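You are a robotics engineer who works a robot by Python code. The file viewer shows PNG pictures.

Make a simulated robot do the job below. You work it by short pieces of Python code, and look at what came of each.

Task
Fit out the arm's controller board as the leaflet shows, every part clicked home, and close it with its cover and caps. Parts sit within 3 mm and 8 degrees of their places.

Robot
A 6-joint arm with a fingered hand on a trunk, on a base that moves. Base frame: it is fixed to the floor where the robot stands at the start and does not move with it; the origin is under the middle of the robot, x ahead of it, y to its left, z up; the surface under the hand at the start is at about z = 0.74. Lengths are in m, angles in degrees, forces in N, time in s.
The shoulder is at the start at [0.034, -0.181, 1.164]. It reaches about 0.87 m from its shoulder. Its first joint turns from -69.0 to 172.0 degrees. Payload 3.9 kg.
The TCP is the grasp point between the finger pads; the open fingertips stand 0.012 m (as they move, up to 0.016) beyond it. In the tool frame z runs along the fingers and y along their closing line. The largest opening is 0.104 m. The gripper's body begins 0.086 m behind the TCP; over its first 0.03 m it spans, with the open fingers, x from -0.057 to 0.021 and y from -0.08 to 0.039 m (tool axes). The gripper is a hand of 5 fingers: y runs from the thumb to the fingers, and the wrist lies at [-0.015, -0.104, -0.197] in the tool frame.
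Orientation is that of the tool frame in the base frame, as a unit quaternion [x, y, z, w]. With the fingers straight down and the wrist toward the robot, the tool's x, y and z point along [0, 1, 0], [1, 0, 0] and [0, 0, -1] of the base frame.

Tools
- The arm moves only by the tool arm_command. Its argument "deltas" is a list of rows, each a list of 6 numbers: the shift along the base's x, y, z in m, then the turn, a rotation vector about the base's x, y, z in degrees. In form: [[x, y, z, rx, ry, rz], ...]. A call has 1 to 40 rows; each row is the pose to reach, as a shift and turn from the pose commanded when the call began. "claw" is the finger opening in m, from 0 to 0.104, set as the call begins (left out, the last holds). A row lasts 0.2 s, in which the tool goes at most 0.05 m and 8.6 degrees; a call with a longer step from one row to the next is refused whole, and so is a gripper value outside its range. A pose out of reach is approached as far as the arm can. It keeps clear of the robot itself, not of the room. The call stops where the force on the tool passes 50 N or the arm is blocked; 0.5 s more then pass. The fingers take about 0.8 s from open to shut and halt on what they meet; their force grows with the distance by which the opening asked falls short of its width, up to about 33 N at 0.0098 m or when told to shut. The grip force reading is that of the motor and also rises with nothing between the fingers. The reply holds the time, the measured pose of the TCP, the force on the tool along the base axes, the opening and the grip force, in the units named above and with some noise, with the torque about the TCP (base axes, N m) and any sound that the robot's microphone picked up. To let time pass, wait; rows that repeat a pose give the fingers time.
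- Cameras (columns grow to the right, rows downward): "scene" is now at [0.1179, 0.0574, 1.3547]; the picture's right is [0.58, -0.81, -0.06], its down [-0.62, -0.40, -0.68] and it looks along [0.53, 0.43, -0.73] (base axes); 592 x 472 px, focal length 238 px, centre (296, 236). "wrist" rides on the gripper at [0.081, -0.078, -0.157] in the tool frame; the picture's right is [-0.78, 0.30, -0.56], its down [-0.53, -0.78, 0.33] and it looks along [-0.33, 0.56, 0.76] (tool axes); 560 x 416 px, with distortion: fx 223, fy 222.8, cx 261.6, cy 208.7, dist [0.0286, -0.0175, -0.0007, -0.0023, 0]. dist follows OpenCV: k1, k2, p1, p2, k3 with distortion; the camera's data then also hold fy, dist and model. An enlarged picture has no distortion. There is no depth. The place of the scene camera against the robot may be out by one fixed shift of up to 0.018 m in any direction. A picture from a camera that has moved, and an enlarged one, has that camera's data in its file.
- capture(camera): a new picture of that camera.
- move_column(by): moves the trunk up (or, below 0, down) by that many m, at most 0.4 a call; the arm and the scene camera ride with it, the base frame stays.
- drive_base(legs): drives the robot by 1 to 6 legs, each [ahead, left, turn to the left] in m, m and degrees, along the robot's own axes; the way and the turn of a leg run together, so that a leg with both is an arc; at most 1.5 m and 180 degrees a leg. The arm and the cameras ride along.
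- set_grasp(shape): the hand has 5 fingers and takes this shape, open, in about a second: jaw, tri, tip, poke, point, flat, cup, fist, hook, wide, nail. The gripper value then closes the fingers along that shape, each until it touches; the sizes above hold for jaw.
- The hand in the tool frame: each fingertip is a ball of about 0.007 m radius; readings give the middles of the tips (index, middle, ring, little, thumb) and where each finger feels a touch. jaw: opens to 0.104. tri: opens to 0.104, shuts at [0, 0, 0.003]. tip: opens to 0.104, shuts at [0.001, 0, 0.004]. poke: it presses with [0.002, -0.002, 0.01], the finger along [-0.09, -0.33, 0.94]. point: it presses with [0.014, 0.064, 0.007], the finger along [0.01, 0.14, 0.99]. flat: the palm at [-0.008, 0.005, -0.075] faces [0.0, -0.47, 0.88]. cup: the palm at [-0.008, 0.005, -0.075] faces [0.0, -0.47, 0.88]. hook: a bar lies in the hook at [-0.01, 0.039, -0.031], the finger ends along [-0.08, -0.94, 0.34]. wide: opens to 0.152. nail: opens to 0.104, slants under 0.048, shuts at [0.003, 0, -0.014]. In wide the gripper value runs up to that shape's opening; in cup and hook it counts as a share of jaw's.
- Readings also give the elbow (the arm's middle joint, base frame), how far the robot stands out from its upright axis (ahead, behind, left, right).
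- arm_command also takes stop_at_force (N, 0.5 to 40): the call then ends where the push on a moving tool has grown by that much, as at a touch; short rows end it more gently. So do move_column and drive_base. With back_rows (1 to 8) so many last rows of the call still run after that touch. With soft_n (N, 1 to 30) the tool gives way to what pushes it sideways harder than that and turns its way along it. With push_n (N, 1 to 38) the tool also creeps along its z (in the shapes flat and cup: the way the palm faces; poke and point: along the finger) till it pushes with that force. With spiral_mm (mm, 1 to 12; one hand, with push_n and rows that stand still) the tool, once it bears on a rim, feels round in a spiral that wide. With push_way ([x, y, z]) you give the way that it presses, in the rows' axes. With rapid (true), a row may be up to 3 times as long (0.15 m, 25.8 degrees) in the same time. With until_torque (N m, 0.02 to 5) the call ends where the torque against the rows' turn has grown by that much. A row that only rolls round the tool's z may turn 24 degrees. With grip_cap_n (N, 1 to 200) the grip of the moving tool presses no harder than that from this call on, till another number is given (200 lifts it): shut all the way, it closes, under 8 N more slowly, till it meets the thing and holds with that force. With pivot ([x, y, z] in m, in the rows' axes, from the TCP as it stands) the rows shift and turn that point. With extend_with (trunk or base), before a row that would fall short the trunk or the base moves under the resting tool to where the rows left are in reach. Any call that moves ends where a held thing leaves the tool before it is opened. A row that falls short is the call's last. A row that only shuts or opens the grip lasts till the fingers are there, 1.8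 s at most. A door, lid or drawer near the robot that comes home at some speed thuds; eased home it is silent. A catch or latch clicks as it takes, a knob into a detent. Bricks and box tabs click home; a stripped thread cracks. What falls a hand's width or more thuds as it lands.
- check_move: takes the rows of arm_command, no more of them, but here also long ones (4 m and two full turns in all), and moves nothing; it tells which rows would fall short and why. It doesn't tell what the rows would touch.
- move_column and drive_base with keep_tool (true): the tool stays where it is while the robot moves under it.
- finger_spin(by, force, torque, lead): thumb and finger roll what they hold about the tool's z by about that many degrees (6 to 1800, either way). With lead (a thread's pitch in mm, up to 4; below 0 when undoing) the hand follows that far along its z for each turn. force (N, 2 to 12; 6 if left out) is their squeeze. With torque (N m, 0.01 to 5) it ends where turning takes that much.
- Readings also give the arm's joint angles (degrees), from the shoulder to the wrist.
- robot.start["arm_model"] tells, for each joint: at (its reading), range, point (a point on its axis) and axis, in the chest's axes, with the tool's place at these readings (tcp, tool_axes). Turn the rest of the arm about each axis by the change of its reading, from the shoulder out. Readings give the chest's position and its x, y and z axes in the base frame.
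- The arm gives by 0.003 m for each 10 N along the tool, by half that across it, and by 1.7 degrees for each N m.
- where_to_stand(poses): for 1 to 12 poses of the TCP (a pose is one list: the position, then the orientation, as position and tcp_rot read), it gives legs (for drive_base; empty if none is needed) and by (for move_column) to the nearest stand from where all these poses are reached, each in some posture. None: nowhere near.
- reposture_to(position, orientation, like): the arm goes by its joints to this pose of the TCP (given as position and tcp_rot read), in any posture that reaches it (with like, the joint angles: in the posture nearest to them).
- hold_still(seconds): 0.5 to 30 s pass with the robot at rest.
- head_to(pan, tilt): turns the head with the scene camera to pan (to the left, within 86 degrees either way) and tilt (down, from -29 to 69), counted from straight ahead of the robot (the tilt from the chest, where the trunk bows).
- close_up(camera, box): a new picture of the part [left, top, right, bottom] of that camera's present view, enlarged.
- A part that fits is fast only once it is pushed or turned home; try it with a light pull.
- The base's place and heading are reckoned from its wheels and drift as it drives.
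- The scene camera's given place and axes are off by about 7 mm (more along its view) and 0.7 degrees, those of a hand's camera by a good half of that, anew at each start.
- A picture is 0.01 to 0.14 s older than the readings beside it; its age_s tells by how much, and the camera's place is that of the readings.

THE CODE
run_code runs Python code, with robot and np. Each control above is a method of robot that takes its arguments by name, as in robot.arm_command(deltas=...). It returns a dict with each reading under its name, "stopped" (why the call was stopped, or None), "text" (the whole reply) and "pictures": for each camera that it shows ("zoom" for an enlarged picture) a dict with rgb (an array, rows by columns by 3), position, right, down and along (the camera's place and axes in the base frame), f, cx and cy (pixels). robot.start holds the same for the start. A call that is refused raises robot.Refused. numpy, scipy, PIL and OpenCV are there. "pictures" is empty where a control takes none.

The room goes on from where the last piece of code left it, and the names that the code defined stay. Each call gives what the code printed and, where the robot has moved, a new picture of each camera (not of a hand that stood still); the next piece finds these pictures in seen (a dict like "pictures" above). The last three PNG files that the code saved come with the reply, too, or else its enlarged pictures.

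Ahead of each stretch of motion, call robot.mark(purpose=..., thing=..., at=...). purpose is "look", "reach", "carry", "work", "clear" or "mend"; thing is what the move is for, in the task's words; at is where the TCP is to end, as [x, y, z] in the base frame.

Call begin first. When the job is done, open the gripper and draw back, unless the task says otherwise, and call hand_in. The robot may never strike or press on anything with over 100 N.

Request:
begin()

```text
The code runs in /workdir/runs/start0.
t: 0.0
position: [0.5848, -0.1754, 1.0308]
tcp_rot: [0.707, 0.707, 0.0, -0.001]
force: [-0.6, -0.5, -1.0]
wrist_torque: [0.01, -0.04, 0.02]
finger_gap: 0.1037
gripper_force: 0.1
shape: jaw
fingertips: [[0.0057, 0.0577, 0.003], [-0.0109, 0.059, 0.0043], [-0.0281, 0.0591, 0.0001], [-0.0429, 0.057, -0.0186], [0.0003, -0.0585, 0.0016]]
joint angles: [56.3, -10.1, 0.0, 100.1, -10.8, -113.9, -1.9]
elbow: [0.3079, -0.1225, 0.981]
trunk travel left (down, up): [-0.271, 0.186]
robot x, y, heading: [-0.0018, -0.0007, 0.2]
stands out: [0.661, 0.284, 0.284, 0.284]
chest position: [-0.0028, -0.0016, 1.1663]
chest axes: [[0.9956, 0.0002, -0.0937], [0.0, 1.0, 0.0016], [0.0937, -0.0016, 0.9956]]
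head pan, tilt: [35.7, 43.1]
at 0 s; pictures: scene, wrist
```

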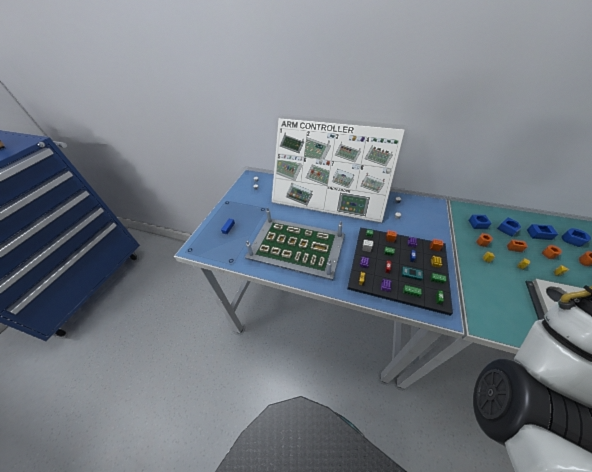

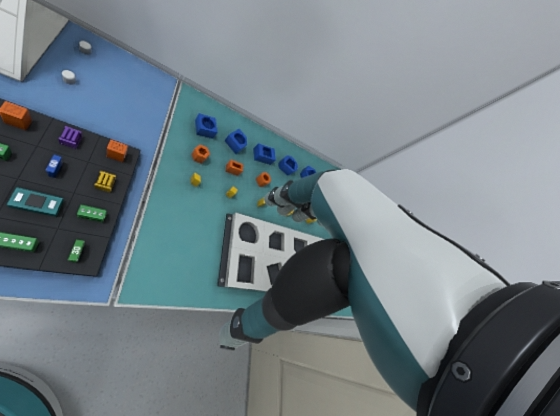

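```python
import numpy as np
from PIL import Image
print(robot.start.keys())
print(robot.start['arm_model'])
for k,p in robot.start['pictures'].items():
    print(k,{a:b for a,b in p.items() if a!='rgb'})
r=robot.close_up(camera='scene',box=[265,110,410,226])
print(r['text'])
z=r['pictures']['zoom']; print(z['rgb'].shape,{a:b for a,b in z.items() if a!='rgb'})
r=robot.close_up(camera='scene',box=[235,200,350,290])
r=robot.close_up(camera='scene',box=[340,220,460,316])
```

```text
dict_keys(['stopped', 'text', 't', 'position', 'tcp_rot', 'force', 'wrist_torque', 'finger_gap', 'gripper_force', 'shape', 'fingertips', 'joint angles', 'elbow', 'trunk travel left (down, up)', 'robot x, y, heading', 'stands out', 'chest position', 'chest axes', 'head pan, tilt', 'pictures', 'arm_model'])
{'at': [56.29, -10.1, 0.0, 100.07, -10.77, -113.9, -1.92], 'range': [[-66.0, 170.0], [-23.0, 147.0], [0.0, 0.0], [2.0, 144.0], [-164.0, 164.0], [-115.0, 115.0], [-172.0, 172.0]], 'point': [[0.0374, -0.1097, 0.0011], [0.0374, -0.1794, 0.0012], [0.1188, -0.1621, -0.0529], [0.3253, -0.1217, -0.1542], [0.3912, -0.1194, -0.0771], [0.4723, -0.1872, 0.1103], [0.5094, -0.1873, 0.0697]], 'axis': [[-0.0001, -1.0, 0.0016], [-0.5531, -0.0012, -0.8331], [0.0, 0.0, 0.0], [0.1459, -0.9847, -0.0954], [0.4011, -0.0293, 0.9155], [-0.0256, -0.9995, -0.0207], [0.6747, -0.002, -0.7381]], 'slides': [False, False, False, False, False, False, False], 'tcp': [0.595, -0.1726, -0.0762], 'tool_axes': [[0.0009, 1.0, -0.0019], [0.9955, -0.0007, 0.0946], [0.0946, -0.002, -0.9955]]}
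scene {'position': array([0.1179, 0.0574, 1.3547]), 'right': array([ 0.5808, -0.8121, -0.056 ]), 'down': array([-0.6206, -0.3973, -0.676 ]), 'along': array([ 0.5268,  0.4274, -0.7347]), 'f': 238.4, 'cx': 296.0, 'cy': 236.0, 'age_s': 0.022}
wrist {'position': array([ 0.5068, -0.0936,  1.1896]), 'right': array([ 0.2953, -0.7782,  0.5542]), 'down': array([-0.7788, -0.5321, -0.3322]), 'along': array([ 0.5534, -0.3335, -0.7632]), 'f': 223.0, 'cx': 261.6, 'cy': 208.7, 'fy': 222.8, 'dist': array([ 0.0286, -0.0175, -0.0007, -0.0023,  0.    ]), 'model': 'radial', 'age_s': 0.041}
4.07 times; it has an f, cx and cy of its own
(472, 592, 3) {'position': array([0.1179, 0.0574, 1.3547]), 'right': array([ 0.5808, -0.8121, -0.056 ]), 'down': array([-0.6206, -0.3973, -0.676 ]), 'along': array([ 0.5268,  0.4274, -0.7347]), 'f': 970.0, 'cx': 127.1, 'cy': 512.7, 'age_s': 0.022}
at 0 s; pictures: 002_zoom.png, 003_zoom.png, 004_zoom.png
```

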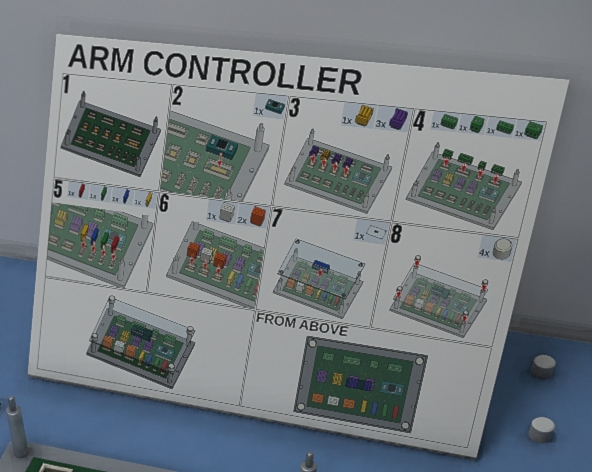

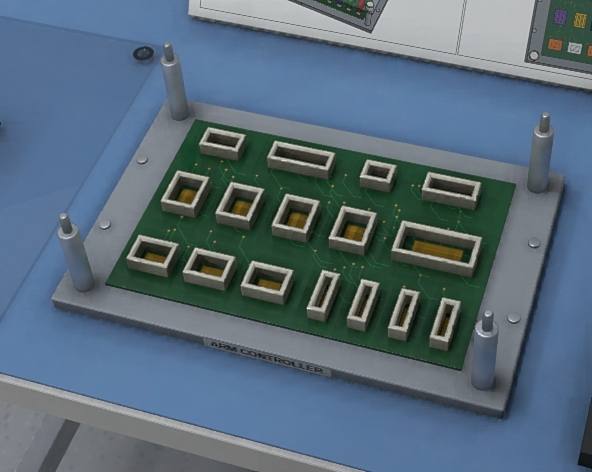

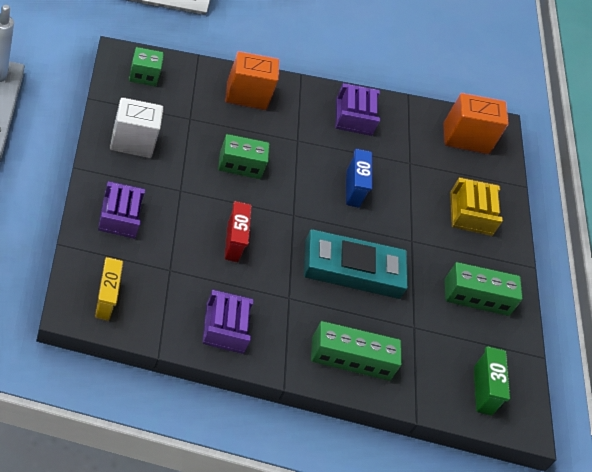

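```python
import cv2
def zoom(box,cam='scene',name=None,scale=1):
    r=robot.close_up(camera=cam,box=box)
    z=r['pictures']['zoom']
    if name:
        im=Image.fromarray(z['rgb'])
        if scale!=1: im=im.resize((int(im.width*scale),int(im.height*scale)),Image.LANCZOS)
        im.save(name)
    return z
z1=zoom([275,125,345,181],name='a.png',scale=2)
z2=zoom([330,128,404,187],name='b.png',scale=2)
z3=zoom([325,178,385,226],name='c.png',scale=2)
```

```text
at 0 s; pictures: a.png, b.png, c.png
```

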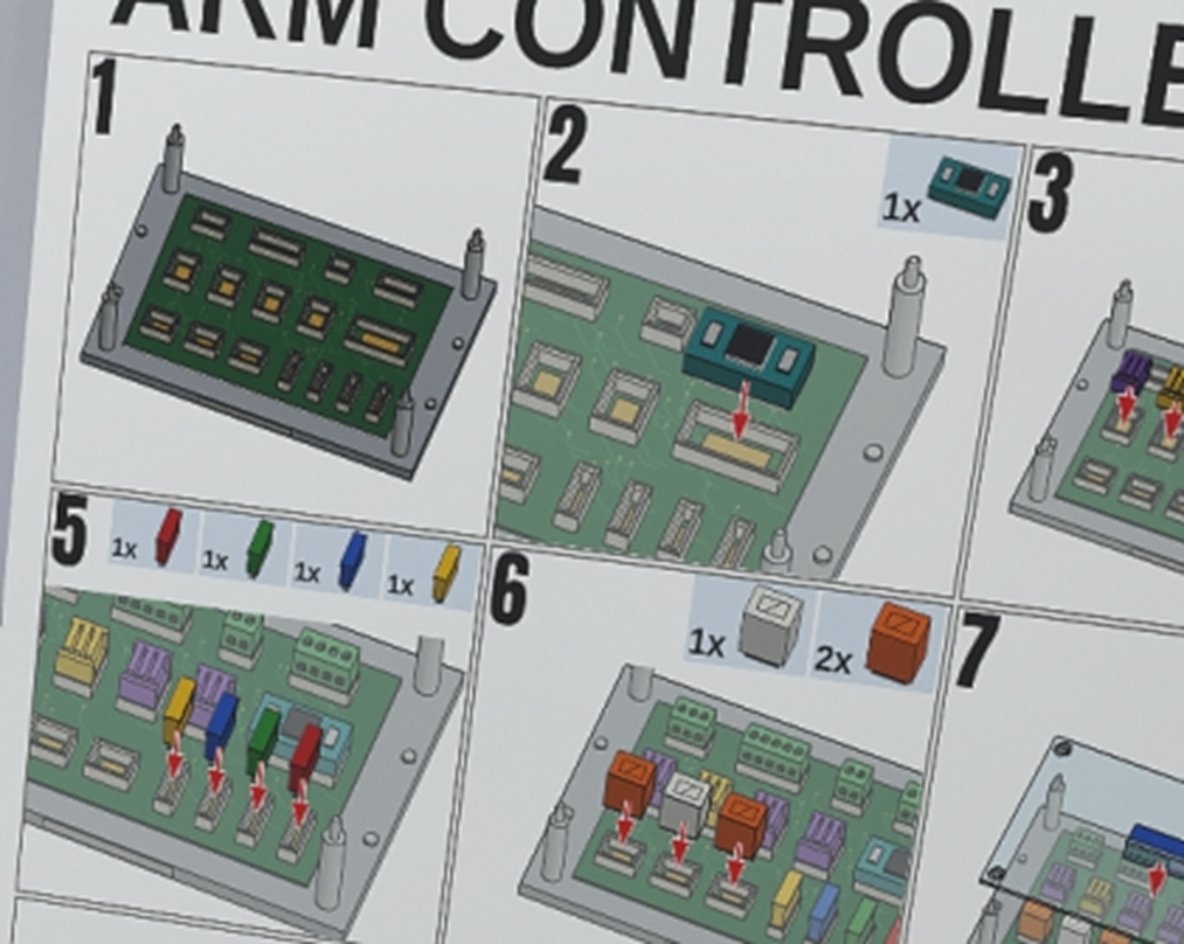

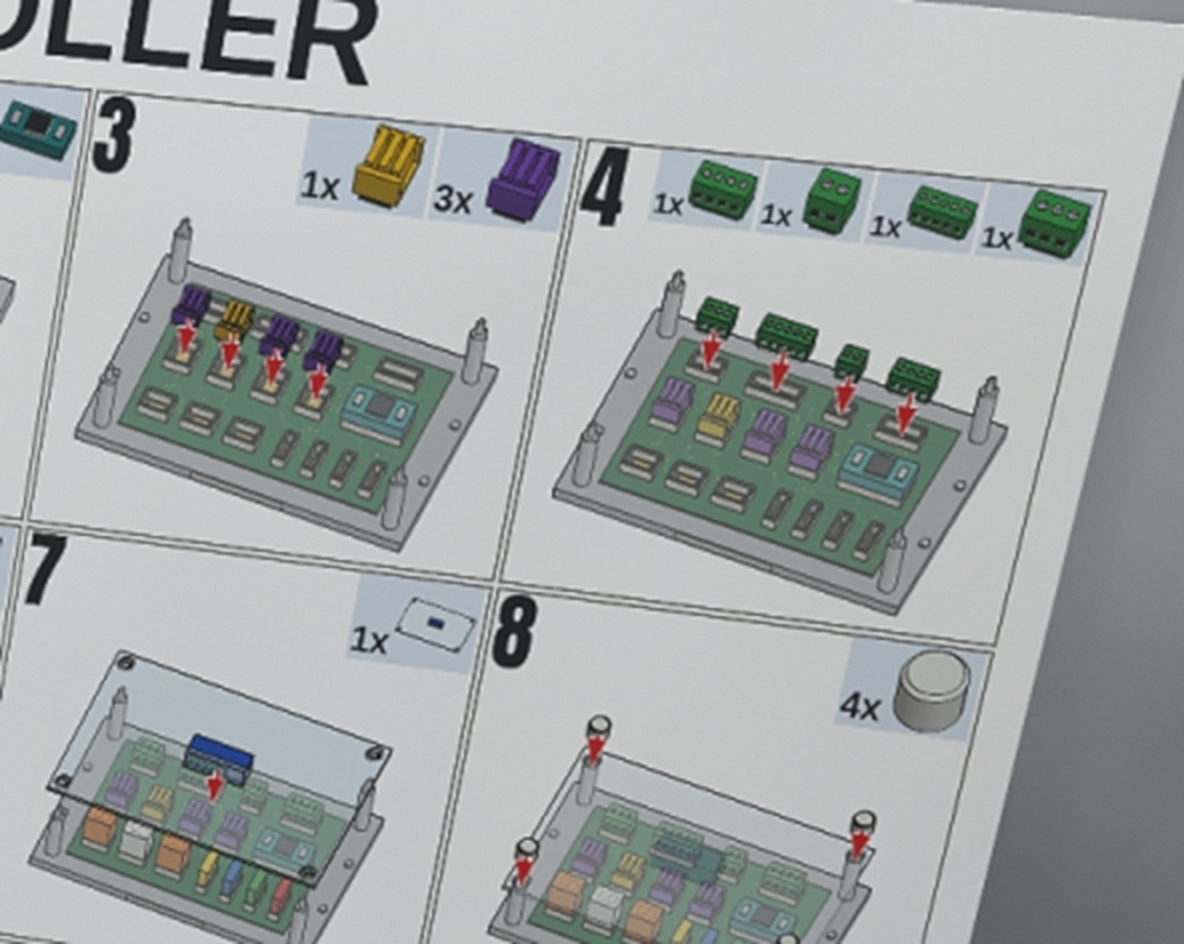

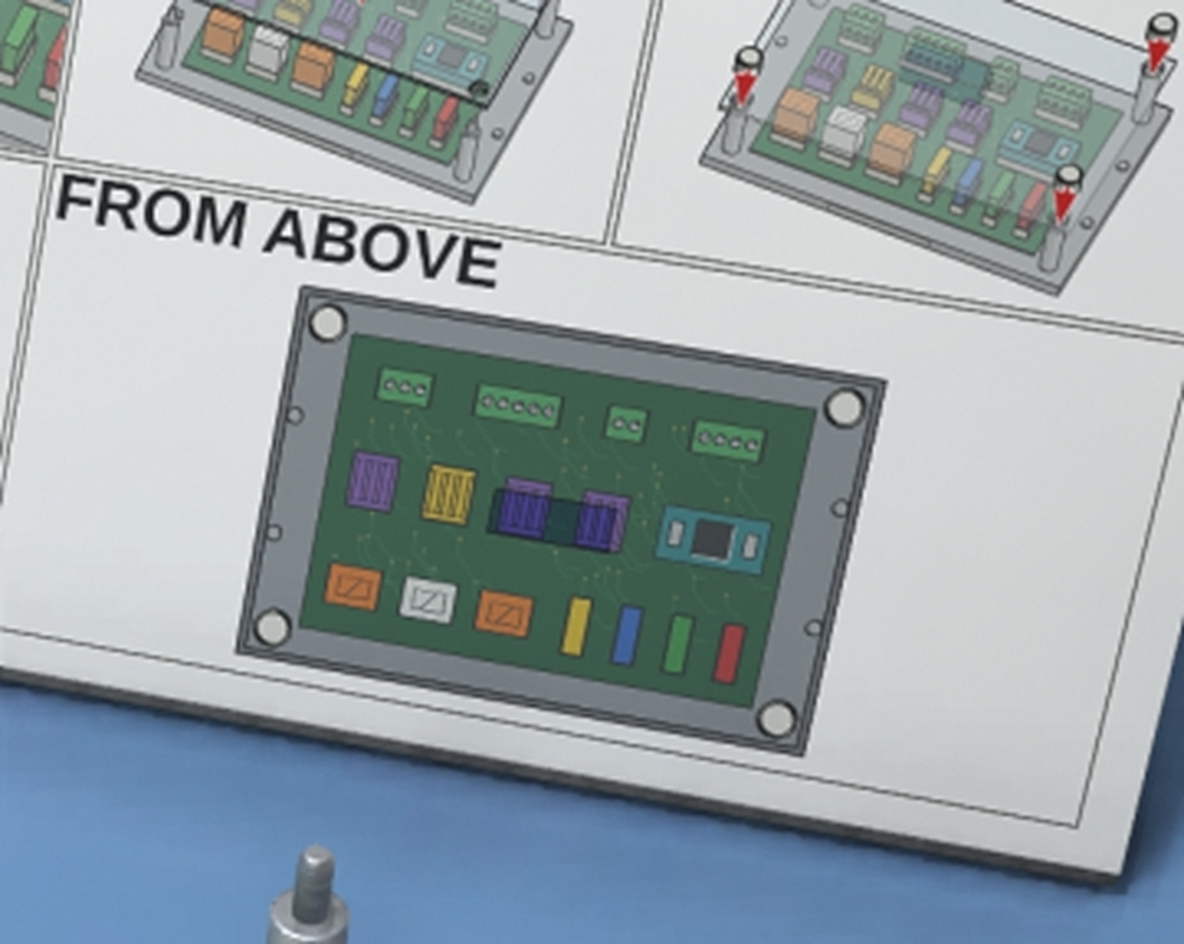

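```python
z4=zoom([170,165,290,275],name='a.png',scale=2)
z5=zoom([245,208,345,288],name='b.png',scale=2)
z6=zoom([345,222,457,314],name='c.png',scale=2)
def ray(p,u,v):
    if 'dist' in p and p.get('dist') is not None:
        K=np.array([[p['f'],0,p['cx']],[0,p.get('fy',p['f']),p['cy']],[0,0,1]])
        xy=cv2.undistortPoints(np.array([[[u,v]]],float),K,np.array(p['dist']))[0,0]
    else:
        xy=[(u-p['cx'])/p['f'],(v-p['cy'])/p['f']]
    d=np.array(p['right'])*xy[0]+np.array(p['down'])*xy[1]+np.array(p['along'])
    return np.array(p['position']),d/np.linalg.norm(d)
def hit(p,u,v,z):
    o,d=ray(p,u,v); return o+d*(z-o[2])/d[2]
S=robot.start['pictures']['scene']
for n,(u,v) in dict(tl=(174,256),tr=(464,334),bl=(246,168),br=(448,199),board=(295,248),tray=(402,268),cover=(228,226),cap1=(256,179),cap2=(255,187),cap3=(398,200),cap4=(398,215)).items():
    print(n,hit(S,u,v,0.745).round(3))
```

```text
tl [0.26  0.705 0.745]
tr [ 0.513 -0.121  0.745]
bl [0.787 0.875 0.745]
br [1.028 0.031 0.745]
board [0.509 0.383 0.745]
tray [0.621 0.067 0.745]
cover [0.46  0.654 0.745]
cap1 [0.743 0.77  0.745]
cap2 [0.695 0.732 0.745]
cap3 [0.925 0.187 0.745]
cap4 [0.842 0.158 0.745]
at 0 s; pictures: a.png, b.png, c.png
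```

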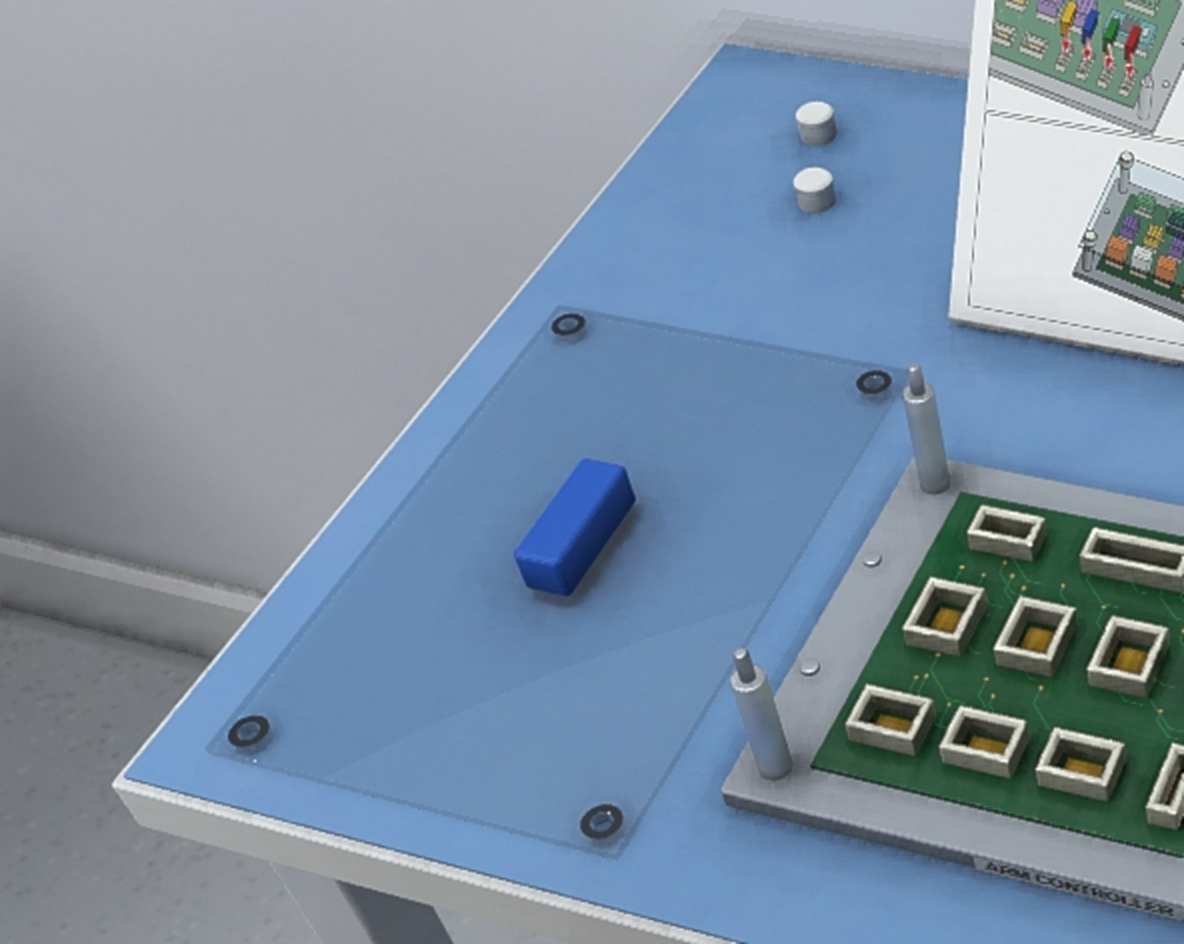

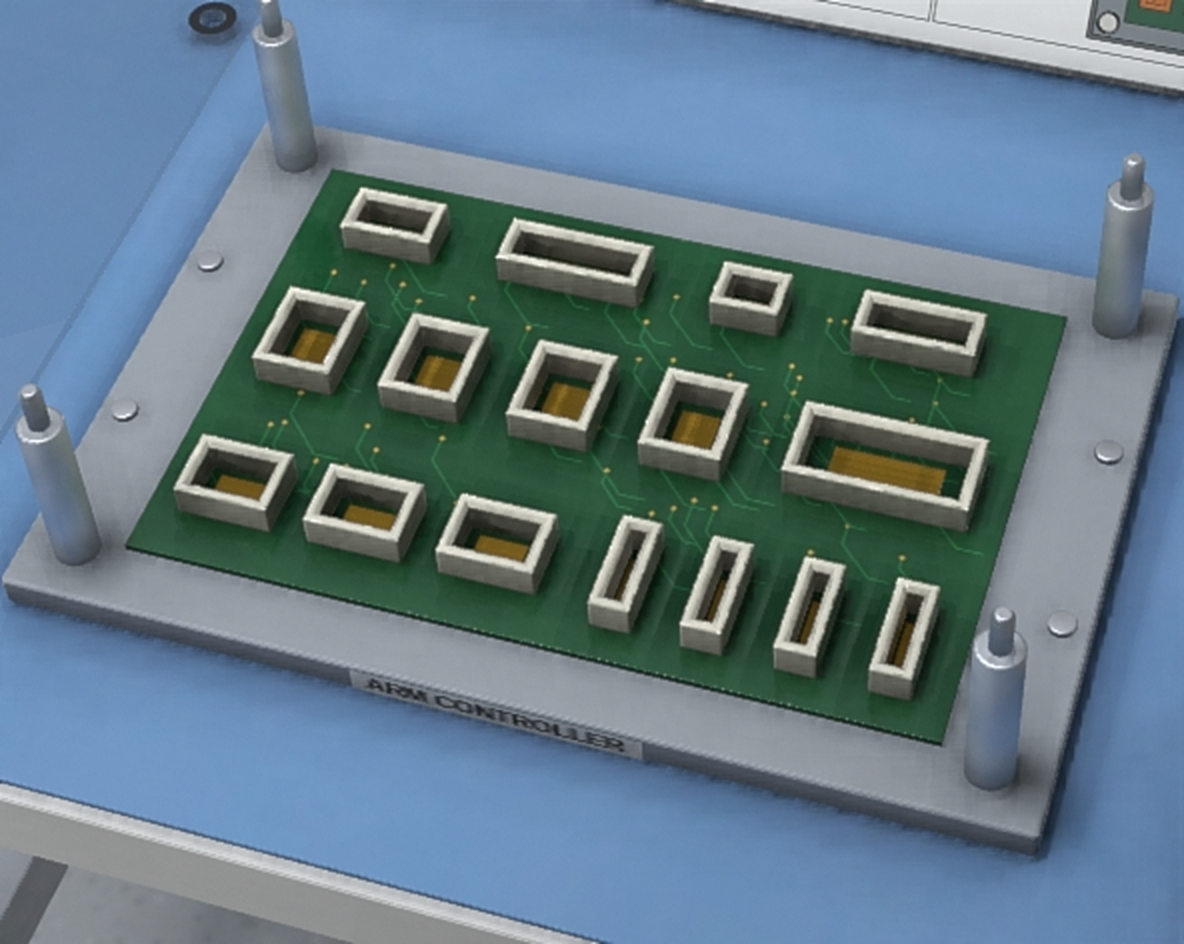

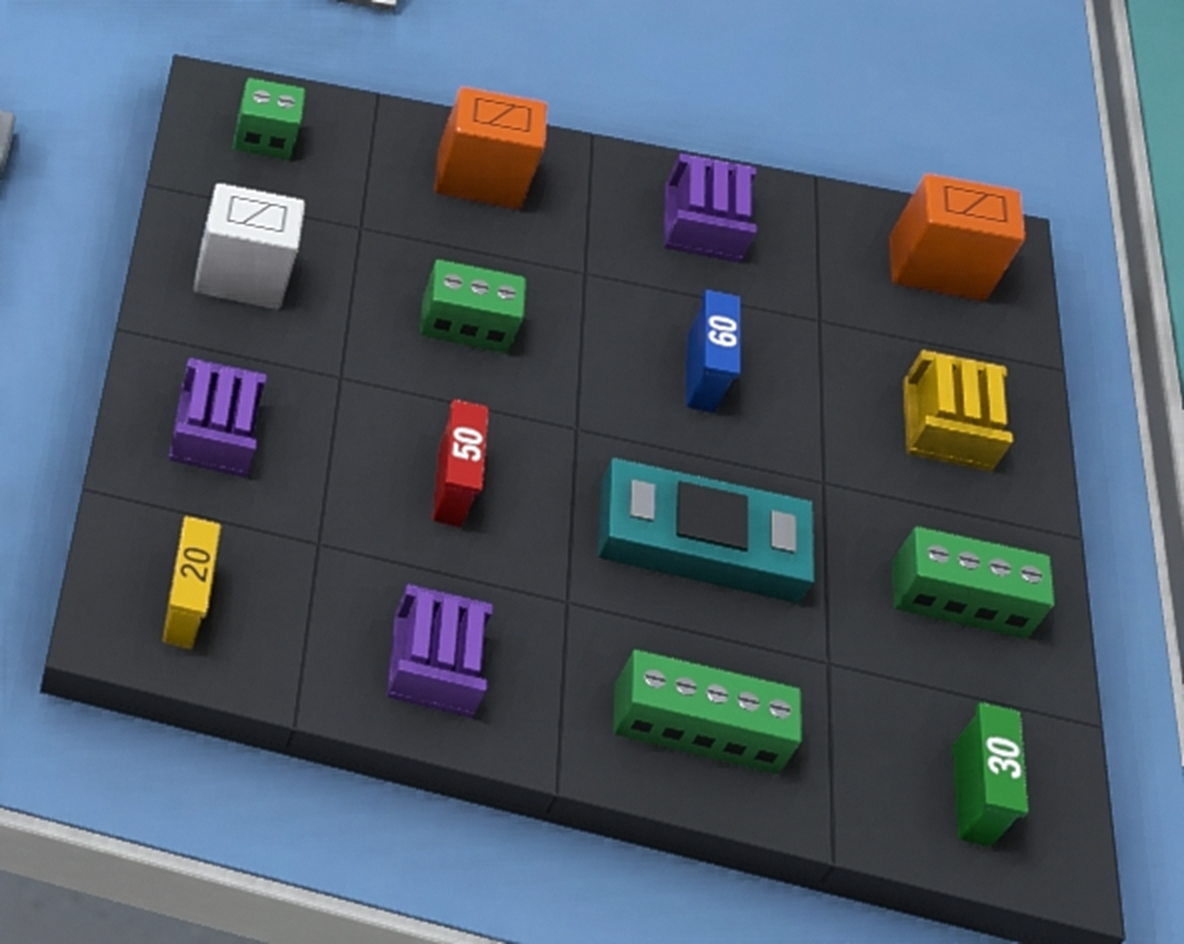

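```python
from scipy.spatial.transform import Rotation as R
from scipy.optimize import least_squares
import pickle,time
AM=robot.start['arm_model']
def fk_chest(q):
    Rm=np.eye(3); t=np.zeros(3); pts=[]
    for i in range(7):
        ax=np.array(AM['axis'][i]); p=np.array(AM['point'][i])
        pts.append(Rm@p+t)
        if np.linalg.norm(ax)<0.5: continue
        Ri=R.from_rotvec(ax/np.linalg.norm(ax)*np.radians(q[i]-AM['at'][i])).as_matrix()
        t=Rm@(p-Ri@p)+t; Rm=Rm@Ri
    return Rm@np.array(AM['tcp'])+t, Rm@np.array(AM['tool_axes']).T, pts
def Rtool(yaw):
    return R.from_euler('z',yaw,degrees=True).as_matrix()@np.array([[0,1,0],[1,0,0],[0,0,-1.]]).T
def ik(pos,Rt,cp,cR,q0=None):
    pc=cR.T@(pos-cp); Rc=cR.T@Rt
    idx=[0,1,3,4,5,6]
    q0=np.array(AM['at'] if q0 is None else q0,float)
    def f(x):
        q=np.zeros(7); q[idx]=x
        p,Rm,_=fk_chest(q)
        return np.r_[(p-pc)*100,R.from_matrix(Rm@Rc.T).as_rotvec()*20]
    s=least_squares(f,q0[idx])
    q=np.zeros(7); q[idx]=s.x
    return q,np.abs(s.fun).max()
cR0=np.array(robot.start['chest axes']).T; cp0=np.array(robot.start['chest position'])
print(fk_chest(AM['at'])[0], cR0@fk_chest(AM['at'])[0]+cp0)
TH=17.0
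Rz=lambda a:R.from_euler('z',a,degrees=True).as_matrix()
def T2B(a,l,z): return Rz(TH)@np.array([a,l,z])
tg=dict(board_fl=(0.55,0.31),board_br=(0.65,0.12),tray_fr=(0.53,-0.22),tray_br=(0.70,-0.22),tray_fl=(0.53,-0.02),cover=(0.63,0.49),capL=(0.936,0.518),capR=(0.939,-0.092))
np.set_printoptions(suppress=True,linewidth=200,precision=4)
for ba,bl in [(0.05,0.25),(0.11,0.25),(0.11,0.35)]:
    print('base',ba,bl)
    cp=T2B(ba,bl,cp0[2]); cR=Rz(TH)@cR0
    for n,(a,l) in tg.items():
        s=n.ljust(9)
        for yaw in (0,90):
            q,e=ik(T2B(a,l,0.79),Rtool(TH+yaw),cp,cR,[30,0,0,90,0,-80,0])
            s+=f' | {q[[0,1,3,4,5,6]].round(0)} {e:.1f}'
        print(s)
# hi-res pictures from the start pose, kept for later fits
V0=dict(board=z5,tray=z6,cover=z4)
V0['board6']=[zoom(b) for b in ([243,205,341,283],[250,208,348,286])]
V0['tray6']=[zoom(b) for b in ([345,222,443,300],[358,236,456,314])]
V0['coverL']=zoom([180,195,278,273]); V0['capsL']=zoom([215,150,313,228]); V0['capsR']=zoom([350,170,448,248])
```

```text
[ 0.595  -0.1726 -0.0762] [ 0.58244206 -0.17395908  1.03440762]
base 0.05 0.25
board_fl  | [ 13. -52.  90. -52. -60.   0.] 0.0 | [  35.  -27.   83.   13. -107.  -73.] 0.0
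board_br  | [ 32. -15.  87. -15. -77.   1.] 0.0 | [  54.    1.   58.   39. -103.  -80.] 0.0
tray_fr   | [  4.  54. 101.  48. -59.  11.] 0.0 | [  51.   39.   48.   62. -112. -105.] 0.0
tray_br   | [ 52.  27.  48.  30. -63. -19.] 0.0 | [  73.   27.   19.   41.  -88. -115.] 4.5
tray_fl   | [ 11.  12. 117.  10. -86.   5.] 0.0 | [  31.   25.   92.   66. -111.  -72.] 0.0
cover     | [ 51. -46.  26. -59. -56.  51.] 0.0 | [ 72. -34.  14.  21. -63. -67.] 0.9
capL      | [ 71. -30.   0. -64. -20.  73.] 15.9 | [ 74. -28.  14.  26. -36. -77.] 17.5
capR      | [ 73.   7.  12.   6. -26.  -8.] 10.1 | [  76.   11.   17.   37.  -59. -106.] 13.9
base 0.11 0.25
board_fl  | [ -44. -121.   96.  -73.   -4.  -48.] 0.8 | [  25.  -34.   97.    4. -112.  -77.] 0.0
board_br  | [ 22. -19. 101. -18. -81.  -4.] 0.0 | [  41.    1.   82.   41. -111.  -73.] 0.0
tray_fr   | [-28.  83. 109.  45. -31.  41.] 0.8 | [  30.   50.   72.   83. -108.  -94.] 0.0
tray_br   | [ 35.  33.  73.  36. -69. -10.] 0.0 | [  71.   30.   19.   43.  -96. -116.] 2.5
tray_fl   | [  0.  16. 129.  12. -86.  10.] 0.0 | [  19.   34.  107.   75. -106.  -65.] 0.0
cover     | [ -69. -134.   53.  -35.   27. -103.] 0.0 | [ 51. -39.  45.   7. -80. -64.] 0.0
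capL      | [ 70. -33.   1. -60. -24.  69.] 11.8 | [ 73. -29.  14.  25. -39. -75.] 13.6
capR      | [ 73.   8.  12.   8. -33. -10.] 5.8 | [  75.   13.   18.   37.  -66. -106.] 10.4
base 0.11 0.35
board_fl  | [  3. -50. 113. -40. -68. -19.] 0.0 | [  24.  -17.  106.   24. -120.  -72.] 0.0
board_br  | [ 22.   1. 105.   1. -84.   0.] 0.0 | [  42.   14.   77.   53. -111.  -78.] 0.0
tray_fr   | [-26.  89.  93.  84. -22.   5.] 0.5 | [  62.   46.   21.   51. -109. -127.] 0.5
tray_br   | [ 51.  38.  44.  43. -63. -30.] 0.0 | [  70.   36.   20.   43.  -91. -122.] 4.4
tray_fl   | [-12.  54. 123.  33. -61.  30.] 0.0 | [  20.   46.   94.   85. -102.  -77.] 0.0
cover     | [ 19. -54.  72. -62. -57.  17.] 0.0 | [ 42. -33.  67.   9. -96. -70.] 0.0
capL      | [ 71. -28.   2. -49. -26.  56.] 9.1 | [ 74. -23.  15.  27. -46. -79.] 11.5
capR      | [ 72.  15.  14.  17. -32. -20.] 7.4 | [  75.   19.   18.   38.  -66. -111.] 11.8
at 0 s; pictures: 015_zoom.png, 016_zoom.png, 017_zoom.png
```

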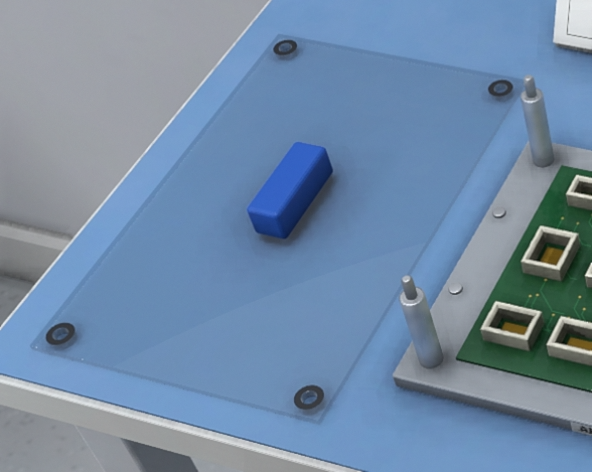

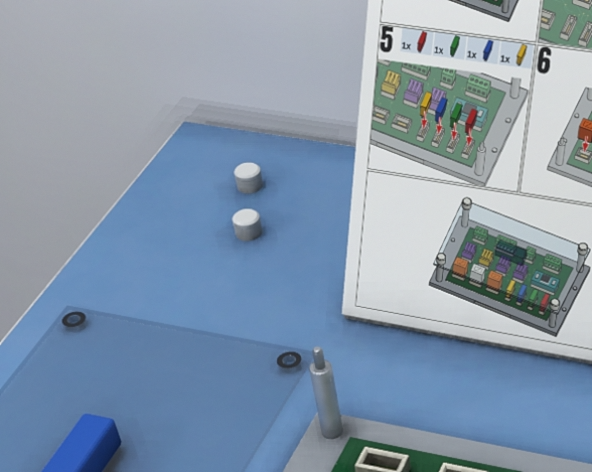

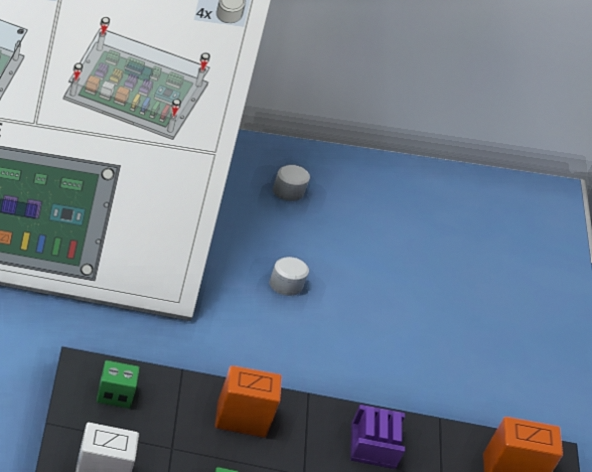

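```python
def B2T(p): return Rz(-TH)@np.array(p)
def h2(p,u,v,z): return B2T(hit(p,(u+.5)/2-.5,(v+.5)/2-.5,z))
sock={ # top outer corners: back-left, back-right, front-right, front-left
't3':[(361,188),(450,204),(433,240),(341,224)],
't5':[(515,218),(655,245),(640,283),(497,256)],
't2':[(724,262),(794,274),(780,311),(709,298)],
't4':[(864,290),(987,312),(977,353),(851,328)],
'd1':[(288,287),(367,302),(333,370),(252,355)],
'd2':[(413,313),(491,327),(459,397),(378,381)],
'd3':[(540,340),(619,355),(590,426),(506,410)],
'd4':[(669,367),(749,382),(723,455),(638,439)],
'mc':[(806,402),(990,439),(971,506),(781,467)],
'r1':[(203,434),(297,453),(269,505),(174,484)],
'r2':[(333,463),(427,483),(401,536),(304,514)],
'r3':[(462,493),(558,513),(535,568),(436,546)],
'f1':[(624,515),(663,523),(628,609),(587,599)],
'f2':[(714,536),(754,544),(722,631),(680,621)],
'f3':[(806,557),(847,565),(817,654),(774,644)],
'f4':[(899,578),(940,586),(913,677),(868,667)]}
for k,c in sock.items():
    P=np.array([h2(z5,u,v,0.76) for u,v in c])
    w=(np.linalg.norm(P[0]-P[1])+np.linalg.norm(P[2]-P[3]))/2; d=(np.linalg.norm(P[1]-P[2])+np.linalg.norm(P[0]-P[3]))/2
    print(k,P.mean(0).round(4),round(w*1000,1),round(d*1000,1))
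for n,(u,v) in dict(pcb_bl=(332,169),pcb_br=(1066,317),pcb_fr=(941,742),pcb_fl=(127,546),pl_fl=(3,579),pl_fr=(1040,836),pl_br=(1179,297)).items():
    print(n,h2(z5,u,v,0.751))
def vheight(p,top,bot,zb):
    b=hit(p,(bot[0]+.5)/2-.5,(bot[1]+.5)/2-.5,zb); o,d=ray(p,(top[0]+.5)/2-.5,(top[1]+.5)/2-.5)
    t=((b-o)[:2]@d[:2])/(d[:2]@d[:2]); return (o+t*d)[2]-zb
print('plate',vheight(z5,(1040,836),(1038,854),.74),'socket',vheight(z5,(971,506),(968,529),.751),'post',vheight(z5,(1000,650),(992,768),.75),vheight(z5,(1003,614),(992,768),.75))
print('tray',vheight(z6,(48,667),(41,692),.74))
parts={'t2':[(246,79),(305,88),(297,123),(238,114),(291,159)],
'ro1':[(460,87),(548,101),(542,148),(452,133),(521,210)],
'rw':[(216,183),(305,199),(296,250),(204,233),(279,308)],
'ro2':[(926,174),(1021,190),(1024,240),(926,224),(987,299)],
't3':[(435,260),(526,276),(522,315),(429,298),(508,351)],
'mc':[(612,459),(813,501),(813,569),(606,525),(798,601)],
't4':[(917,527),(1050,555),(1055,600),(917,570),(1029,636)],
't5':[(634,650),(801,688),(801,734),(629,694),(783,772)],
'fb':[(705,290),(740,296),(738,376),(702,370),(714,411)],
'fr':[(452,400),(488,406),(481,490),(444,483),(461,525)],
'fy':[(184,516),(221,523),(206,614),(168,606),(191,648)],
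'fg':[(980,703),(1021,711),(1028,812),(986,803),(991,844)]}
for k,c in parts.items():
    hh=vheight(z6,c[2],c[4],.755)
    P=np.array([h2(z6,u,v,0.755+hh) for u,v in c[:4]])
    w=(np.linalg.norm(P[0]-P[1])+np.linalg.norm(P[2]-P[3]))/2; d=(np.linalg.norm(P[1]-P[2])+np.linalg.norm(P[0]-P[3]))/2
    print(k,P.mean(0).round(4),round(w*1000,1),round(d*1000,1),round(hh*1000,1))
for n,(u,v) in dict(bl=(174,55),br=(1049,219),fr=(1123,938),fl=(48,667)).items(): print(n,h2(z6,u,v,0.755))
for n,(u,v) in dict(h1=(568,324),h2=(873,382),h3=(601,821),h4=(249,731),leaf=(952,320),tab=(115,783),tab2=(725,44)).items(): print(n,h2(z4,u,v,0.745))
print('leaf',B2T(hit(V0['capsR'],193,318,0.74)),B2T(hit(V0['capsL'],343,314,0.74)))
print('caps',[B2T(hit(V0['capsR'],u,v,0.752)) for u,v in[(293,176),(290,268)]],[B2T(hit(V0['capsL'],u,v,0.752)) for u,v in[(247,171),(246,217)]])
```

```text
t3 [0.6669 0.3024 0.76  ] 29.0 15.8
t5 [0.6669 0.2449 0.76  ] 44.1 16.2
t2 [0.6668 0.1908 0.76  ] 21.2 15.1
t4 [0.6666 0.1407 0.76  ] 36.4 15.8
d1 [0.6164 0.3095 0.76  ] 24.9 27.7
d2 [0.6168 0.2705 0.76  ] 24.2 27.6
d3 [0.6166 0.2314 0.76  ] 24.2 27.7
d4 [0.6167 0.1925 0.76  ] 23.9 27.8
mc [0.6162 0.1372 0.76  ] 52.6 24.5
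r1 [0.5614 0.309  0.76  ] 28.5 19.2
r2 [0.5615 0.2698 0.76  ] 28.2 19.2
r3 [0.5613 0.2312 0.76  ] 28.0 19.4
f1 [0.5607 0.1944 0.76  ] 11.3 29.9
f2 [0.5607 0.1687 0.76  ] 11.3 29.8
f3 [0.5606 0.143  0.76  ] 11.4 30.0
f4 [0.5605 0.1176 0.76  ] 11.4 30.2
pcb_bl [0.6881 0.3333 0.751 ]
pcb_br [0.6875 0.1022 0.751 ]
pcb_fr [0.5341 0.1012 0.751 ]
pcb_fl [0.534  0.3313 0.751 ]
pl_fl [0.514  0.3596 0.751 ]
pl_fr [0.5139 0.071  0.751 ]
pl_br [0.704  0.0726 0.751 ]
plate 0.008323130506381116 socket 0.009964694124290796 post 0.05044056176636502 0.0648240423616252
tray 0.013724137497080569
t2 [ 0.7121 -0.0067  0.7717] 18.4 16.3 16.7
ro1 [ 0.7118 -0.0742  0.7837] 26.4 20.8 28.7
rw [ 0.6515 -0.0073  0.7828] 26.7 21.2 27.8
ro2 [ 0.7123 -0.2089  0.7827] 26.2 20.7 27.7
t3 [ 0.6506 -0.0742  0.7723] 26.2 15.5 17.3
mc [ 0.5876 -0.1403  0.7702] 52.7 23.2 15.2
t4 [ 0.5891 -0.2084  0.7728] 33.2 14.5 17.8
t5 [ 0.5281 -0.1414  0.7733] 41.2 13.9 18.3
fb [ 0.6516 -0.1419  0.773 ] 9.7 30.9 18.0
fr [ 0.5903 -0.0749  0.7734] 9.9 30.0 18.4
fy [ 0.529  -0.008   0.7733] 10.1 30.3 18.3
fg [ 0.5282 -0.209   0.7746] 9.6 29.4 19.6
bl [0.7417 0.0262 0.755 ]
br [ 0.7413 -0.2412  0.755 ]
fr [ 0.4972 -0.2409  0.755 ]
fl [0.4971 0.0245 0.755 ]
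h1 [0.751  0.5634 0.745 ]
h2 [0.7503 0.4032 0.745 ]
h3 [0.4917 0.4008 0.745 ]
h4 [0.4916 0.5603 0.745 ]
leaf [0.8008 0.3849 0.745 ]
tab [0.4542 0.5962 0.745 ]
tab2 [0.9916 0.6011 0.745 ]
leaf [ 0.8013 -0.0442  0.74  ] [0.8079 0.3891 0.74  ]
caps [array([ 0.9362, -0.0915,  0.752 ]), array([ 0.8466, -0.0939,  0.752 ])] [array([0.9315, 0.5164, 0.752 ]), array([0.8782, 0.4921, 0.752 ])]
at 0 s; pictures: none, as the robot has not moved
```

```python
lim=np.array(AM['range']); idx=[0,1,3,4,5,6]
def margin(q): return min(np.min(q[idx]-lim[idx,0]),np.min(lim[idx,1]-q[idx]))
pts=[(0.561,0.31),(0.667,0.302),(0.56,0.118),(0.667,0.14),(0.528,-0.21),(0.712,-0.21),(0.528,-0.008),(0.712,-0.007)]
res=[]
t0=time.time()
for dz in (0.0,0.08):
  for hd in (17,32,47):
    for ba in (0.04,0.10):
      for bl in (0.25,0.32,0.39):
        cp=T2B(ba,bl,cp0[2]+dz); cR=Rz(hd)@cR0
        ms=[]
        for a,l in pts:
            q,e=ik(T2B(a,l,0.78),Rtool(TH),cp,cR,[35,0,0,80,0,-75,0])
            ms.append(margin(q) if e<0.1 else -99)
        res.append((min(ms),dz,hd,ba,bl,np.round(ms)))
res.sort(key=lambda r:-r[0])
for r_ in res[:14]: print(r_)
print(time.time()-t0)
def quat(yaw): return R.from_matrix(Rtool(yaw)).as_quat()
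poses=[list(T2B(a,l,0.78))+list(quat(TH)) for a,l in pts]
print(robot.where_to_stand(poses=poses))
```

```text
(np.float64(-4.960494465889344), 0.08, 32, 0.04, 0.25, array([-5.,  6., 25., 25., 28., 37., 31., 45.]))
(np.float64(-24.533591300443064), 0.0, 17, 0.04, 0.25, array([-25., -10.,   4.,   7.,  44.,  32.,  29.,  27.]))
(np.float64(-25.733236241743185), 0.08, 17, 0.1, 0.25, array([-26., -12.,   3.,   6.,  44.,  49.,  29.,  27.]))
(np.float64(-27.198395684888396), 0.0, 17, 0.1, 0.32, array([-27., -10.,  16.,  15.,  38.,  45.,  20.,  38.]))
(np.float64(-37.17247663130423), 0.0, 17, 0.1, 0.25, array([-37., -17.,  -2.,   3.,  34.,  48.,  18.,  28.]))
(-99, 0.0, 17, 0.04, 0.32, array([-17.,  -4.,  18.,  17.,  56., -99.,  31.,  35.]))
(-99, 0.0, 17, 0.04, 0.39, array([ -6.,   4.,  32.,  26.,  -0., -99.,  37.,  42.]))
(-99, 0.0, 17, 0.1, 0.39, array([-14.,  -0.,  24.,  27.,  57., -99.,  20.,  44.]))
(-99, 0.0, 32, 0.04, 0.25, array([-10.,   4.,  25.,  26., -99.,  56.,  19.,  43.]))
(-99, 0.0, 32, 0.04, 0.32, array([ -0.,  12.,  25.,  37., -99.,  24., -99.,  48.]))
(-99, 0.0, 32, 0.04, 0.39, array([ 13.,  22.,  25.,  40., -99., -99., -99.,  53.]))
(-99, 0.0, 32, 0.1, 0.25, array([-22.,  -3.,  17.,  23., -99.,   8., -99.,  40.]))
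(-99, 0.0, 32, 0.1, 0.32, array([-10.,   7.,  14.,  33., -99.,  -3., -99.,  48.]))
(-99, 0.0, 32, 0.1, 0.39, array([  6.,  19.,  16.,  34., -99., -38., -99.,  55.]))
26.797106504440308
{'stopped': None, 'text': 'legs: None\nby: None', 'legs': None, 'by': None, 'pictures': {}}
at 0 s; pictures: scene, wrist
```

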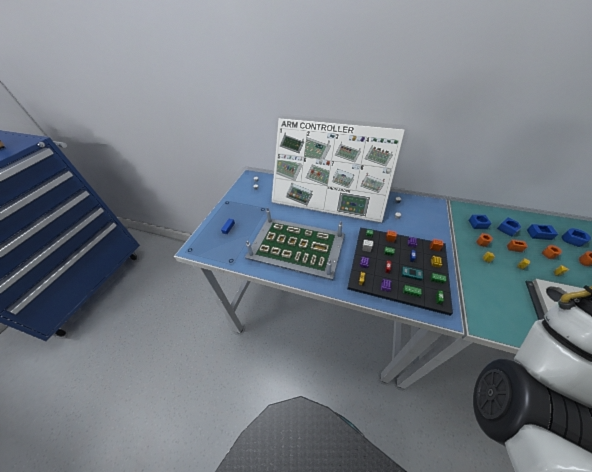

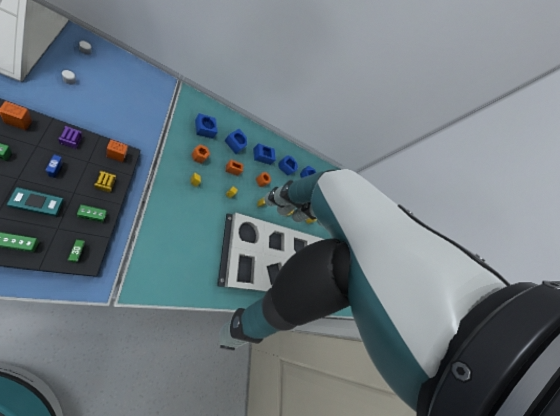

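```python
AX=np.array(AM['axis'],float); PT=np.array(AM['point'],float); AT=np.array(AM['at'],float)
for i in idx: AX[i]/=np.linalg.norm(AX[i])
TA=R.from_matrix(np.array(AM['tool_axes']).T).as_matrix()
def fkb(Q):
    n=len(Q); Rm=np.tile(np.eye(3),(n,1,1)); t=np.zeros((n,3)); axs=[];ps=[]
    for j,i in enumerate(idx):
        axs.append(Rm@AX[i]); ps.append(Rm@PT[i]+t)
        Ri=R.from_rotvec(np.outer(np.radians(Q[:,j]-AT[i]),AX[i])).as_matrix()
        t=np.einsum('nij,nj->ni',Rm,PT[i]-Ri@PT[i])+t; Rm=Rm@Ri
    return Rm@np.array(AM['tcp'])+t,Rm@TA,np.stack(axs,1),np.stack(ps,1)
def ikb(Pc,Rc,Q0=None,it=40):
    n=len(Pc); Q=np.tile([35,5,80,0,-75,0.],(n,1)) if Q0 is None else Q0.copy()
    for k in range(it):
        p,Rm,ax,ps=fkb(Q)
        e=np.c_[Pc-p,0.2*R.from_matrix(Rc@Rm.transpose(0,2,1)).as_rotvec()]
        J=np.concatenate([np.cross(ax,p[:,None]-ps),0.2*ax],2).transpose(0,2,1)
        dq=np.linalg.solve(J.transpose(0,2,1)@J+1e-5*np.eye(6),(J.transpose(0,2,1)@e[:,:,None]))[:,:,0]
        dq=np.degrees(dq); dq*=np.minimum(1,15/np.abs(dq).max(1))[:,None]
        Q+=dq
    p,Rm,ax,ps=fkb(Q)
    e=np.c_[Pc-p,0.2*R.from_matrix(Rc@Rm.transpose(0,2,1)).as_rotvec()]
    return Q,np.abs(e).max(1),ps
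L6=lim[idx]
def marg(Q,e): return np.where(e<5e-4,np.minimum((Q-L6[:,0]).min(1),(L6[:,1]-Q).min(1)),-99)
import itertools
def search(pts,dzs,hds,bas,bls,top=12):
    st=list(itertools.product(dzs,hds,bas,bls)); Pc=[];Rc=[]
    for dz,hd,ba,bl in st:
        cp=T2B(ba,bl,cp0[2]+dz); cR=Rz(hd)@cR0
        for a,l,z,Rt in pts:
            Pc.append(cR.T@(T2B(a,l,z)-cp)); Rc.append(cR.T@Rt)
    Q,e,_=ikb(np.array(Pc),np.array(Rc),it=25)
    m=marg(Q,e).reshape(len(st),len(pts)); o=np.argsort(-m.min(1))
    for i in o[:top]: print(np.round(st[i],3),m[i].round(0))
    return st,m,Q.reshape(len(st),len(pts),6)
P8=[(a,l,z,Rtool(TH)) for a,l in pts for z in (0.775,0.83)]
t0=time.time()
st,m,Qs=search(P8,(-0.05,0,0.05,0.1,0.15),(17,25,33,41,49),(0.0,0.04,0.08,0.12),(0.12,0.17,0.22,0.27,0.32,0.37),top=25)
print(time.time()-t0)
```

```text
[ 0.15 41.    0.04  0.12] [-2. -6.  7.  5. 15. 13. 20. 19. 37. 20. 54. 65. 33. 31. 37. 39.]
[ 0.1  33.    0.    0.17] [-4. -8.  5.  3. 15. 14. 18. 18. 50. 41. 25. 47. 35. 33. 35. 36.]
[ 0.15 33.    0.04  0.17] [-5. -9.  4.  2. 14. 12. 17. 16. 49. 40. 35. 54. 33. 34. 34. 35.]
[ 0.15 33.    0.08  0.22] [ -6. -11.   4.   2.  19.  18.  21.  21.  37.  15.  45.  61.  38.  28.  40.  43.]
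[ 0.05 33.    0.    0.12] [-10. -13.   1.  -1.   7.   5.  13.  12.  37.  30.  53.  51.  26.  27.  30.  31.]
[ 0.15 33.    0.08  0.17] [ -9. -14.   1.  -2.  11.   8.  15.  14.  39.  26.  55.  61.  32.  28.  34.  36.]
[ 0.1  33.    0.04  0.12] [-11. -15.  -0.  -3.   5.   2.  11.  10.  39.  31.  53.  56.  24.  24.  29.  30.]
[ 0.1  25.    0.04  0.22] [-11. -16.  -1.  -3.  11.  10.  14.  13.  51.  43.  18.  45.  34.  30.  32.  33.]
[ 0.15 33.    0.08  0.12] [-11. -16.  -1.  -4.   4.   0.  10.   8.  43.  34.  52.  56.  21.  21.  28.  29.]
[ 0.   25.    0.    0.22] [-14. -17.  -1.  -3.  11.  10.  14.  14.  44.  38.  27.  42.  32.  23.  33.  33.]
[ 0.15 25.    0.08  0.22] [-11. -17.  -1.  -5.  11.   8.  13.  12.  54.  44.  32.  52.  32.  31.  31.  32.]
[ 0.05 25.    0.    0.17] [-14. -17.  -2.  -5.   5.   3.  10.   9.  45.  38.  29.  45.  25.  25.  27.  27.]
[ 0.1  25.    0.08  0.27] [-12. -17.  -0.  -3.  18.  17.  19.  18.  46.  23.  35.  52.  33.  24.  38.  40.]
[ 0.15 25.    0.12  0.27] [-11. -18.  -1.  -4.  17.  16.  18.  17.  43.  28.  39.  57.  37.  26.  38.  40.]
[ 0.1  25.    0.04  0.17] [-14. -19.  -4.  -6.   4.   1.   9.   7.  46.  37.  42.  49.  24.  24.  26.  26.]
[ 0.15 25.    0.08  0.17] [-14. -20.  -4.  -8.   3.  -0.   8.   6.  49.  39.  46.  50.  23.  23.  26.  26.]
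[ 0.   25.    0.    0.17] [-17. -20.  -4.  -6.   3.   1.   9.   8.  39.  33.  44.  47.  25.  21.  27.  27.]
[ 0.15 33.    0.12  0.12] [-15. -22.  -5.  -8.  -0.  -5.   7.   4.  34.  23.  54.  58.  19.  18.  27.  28.]
[ 0.   25.    0.    0.12] [-19. -22.  -6.  -8.  -4.  -6.   4.   2.  35.  29.  44.  44.  14.  13.  21.  21.]
[ 0.1  25.    0.08  0.22] [-16. -22.  -4.  -7.   9.   6.  12.  11.  45.  30.  51.  57.  32.  23.  32.  33.]
[-0.05 25.    0.    0.17] [-20. -22.  -6.  -7.   1.   0.   8.   7.  33.  29.  48.  40.  22.  12.  27.  27.]
[ 0.15 25.    0.12  0.22] [-15. -22.  -5.  -8.   8.   5.  11.   9.  43.  32.  54.  58.  32.  25.  32.  33.]
[ 0.05 25.    0.04  0.17] [-19. -23.  -6.  -9.   1.  -2.   7.   6.  38.  31.  49.  49.  24.  24.  26.  27.]
[-0.05 25.    0.    0.12] [-22. -24.  -8. -10.  -6.  -8.   3.   2.  29.  25.  45.  37.  13.  12.  21.  21.]
[ 0.15 17.    0.08  0.17] [-18. -25.  -8. -12.  -3.  -8.   1.  -1.  49.  42.  31.  40.  14.  13.  18.  17.]
5.405947208404541
at 0 s; pictures: none, as the robot has not moved
```

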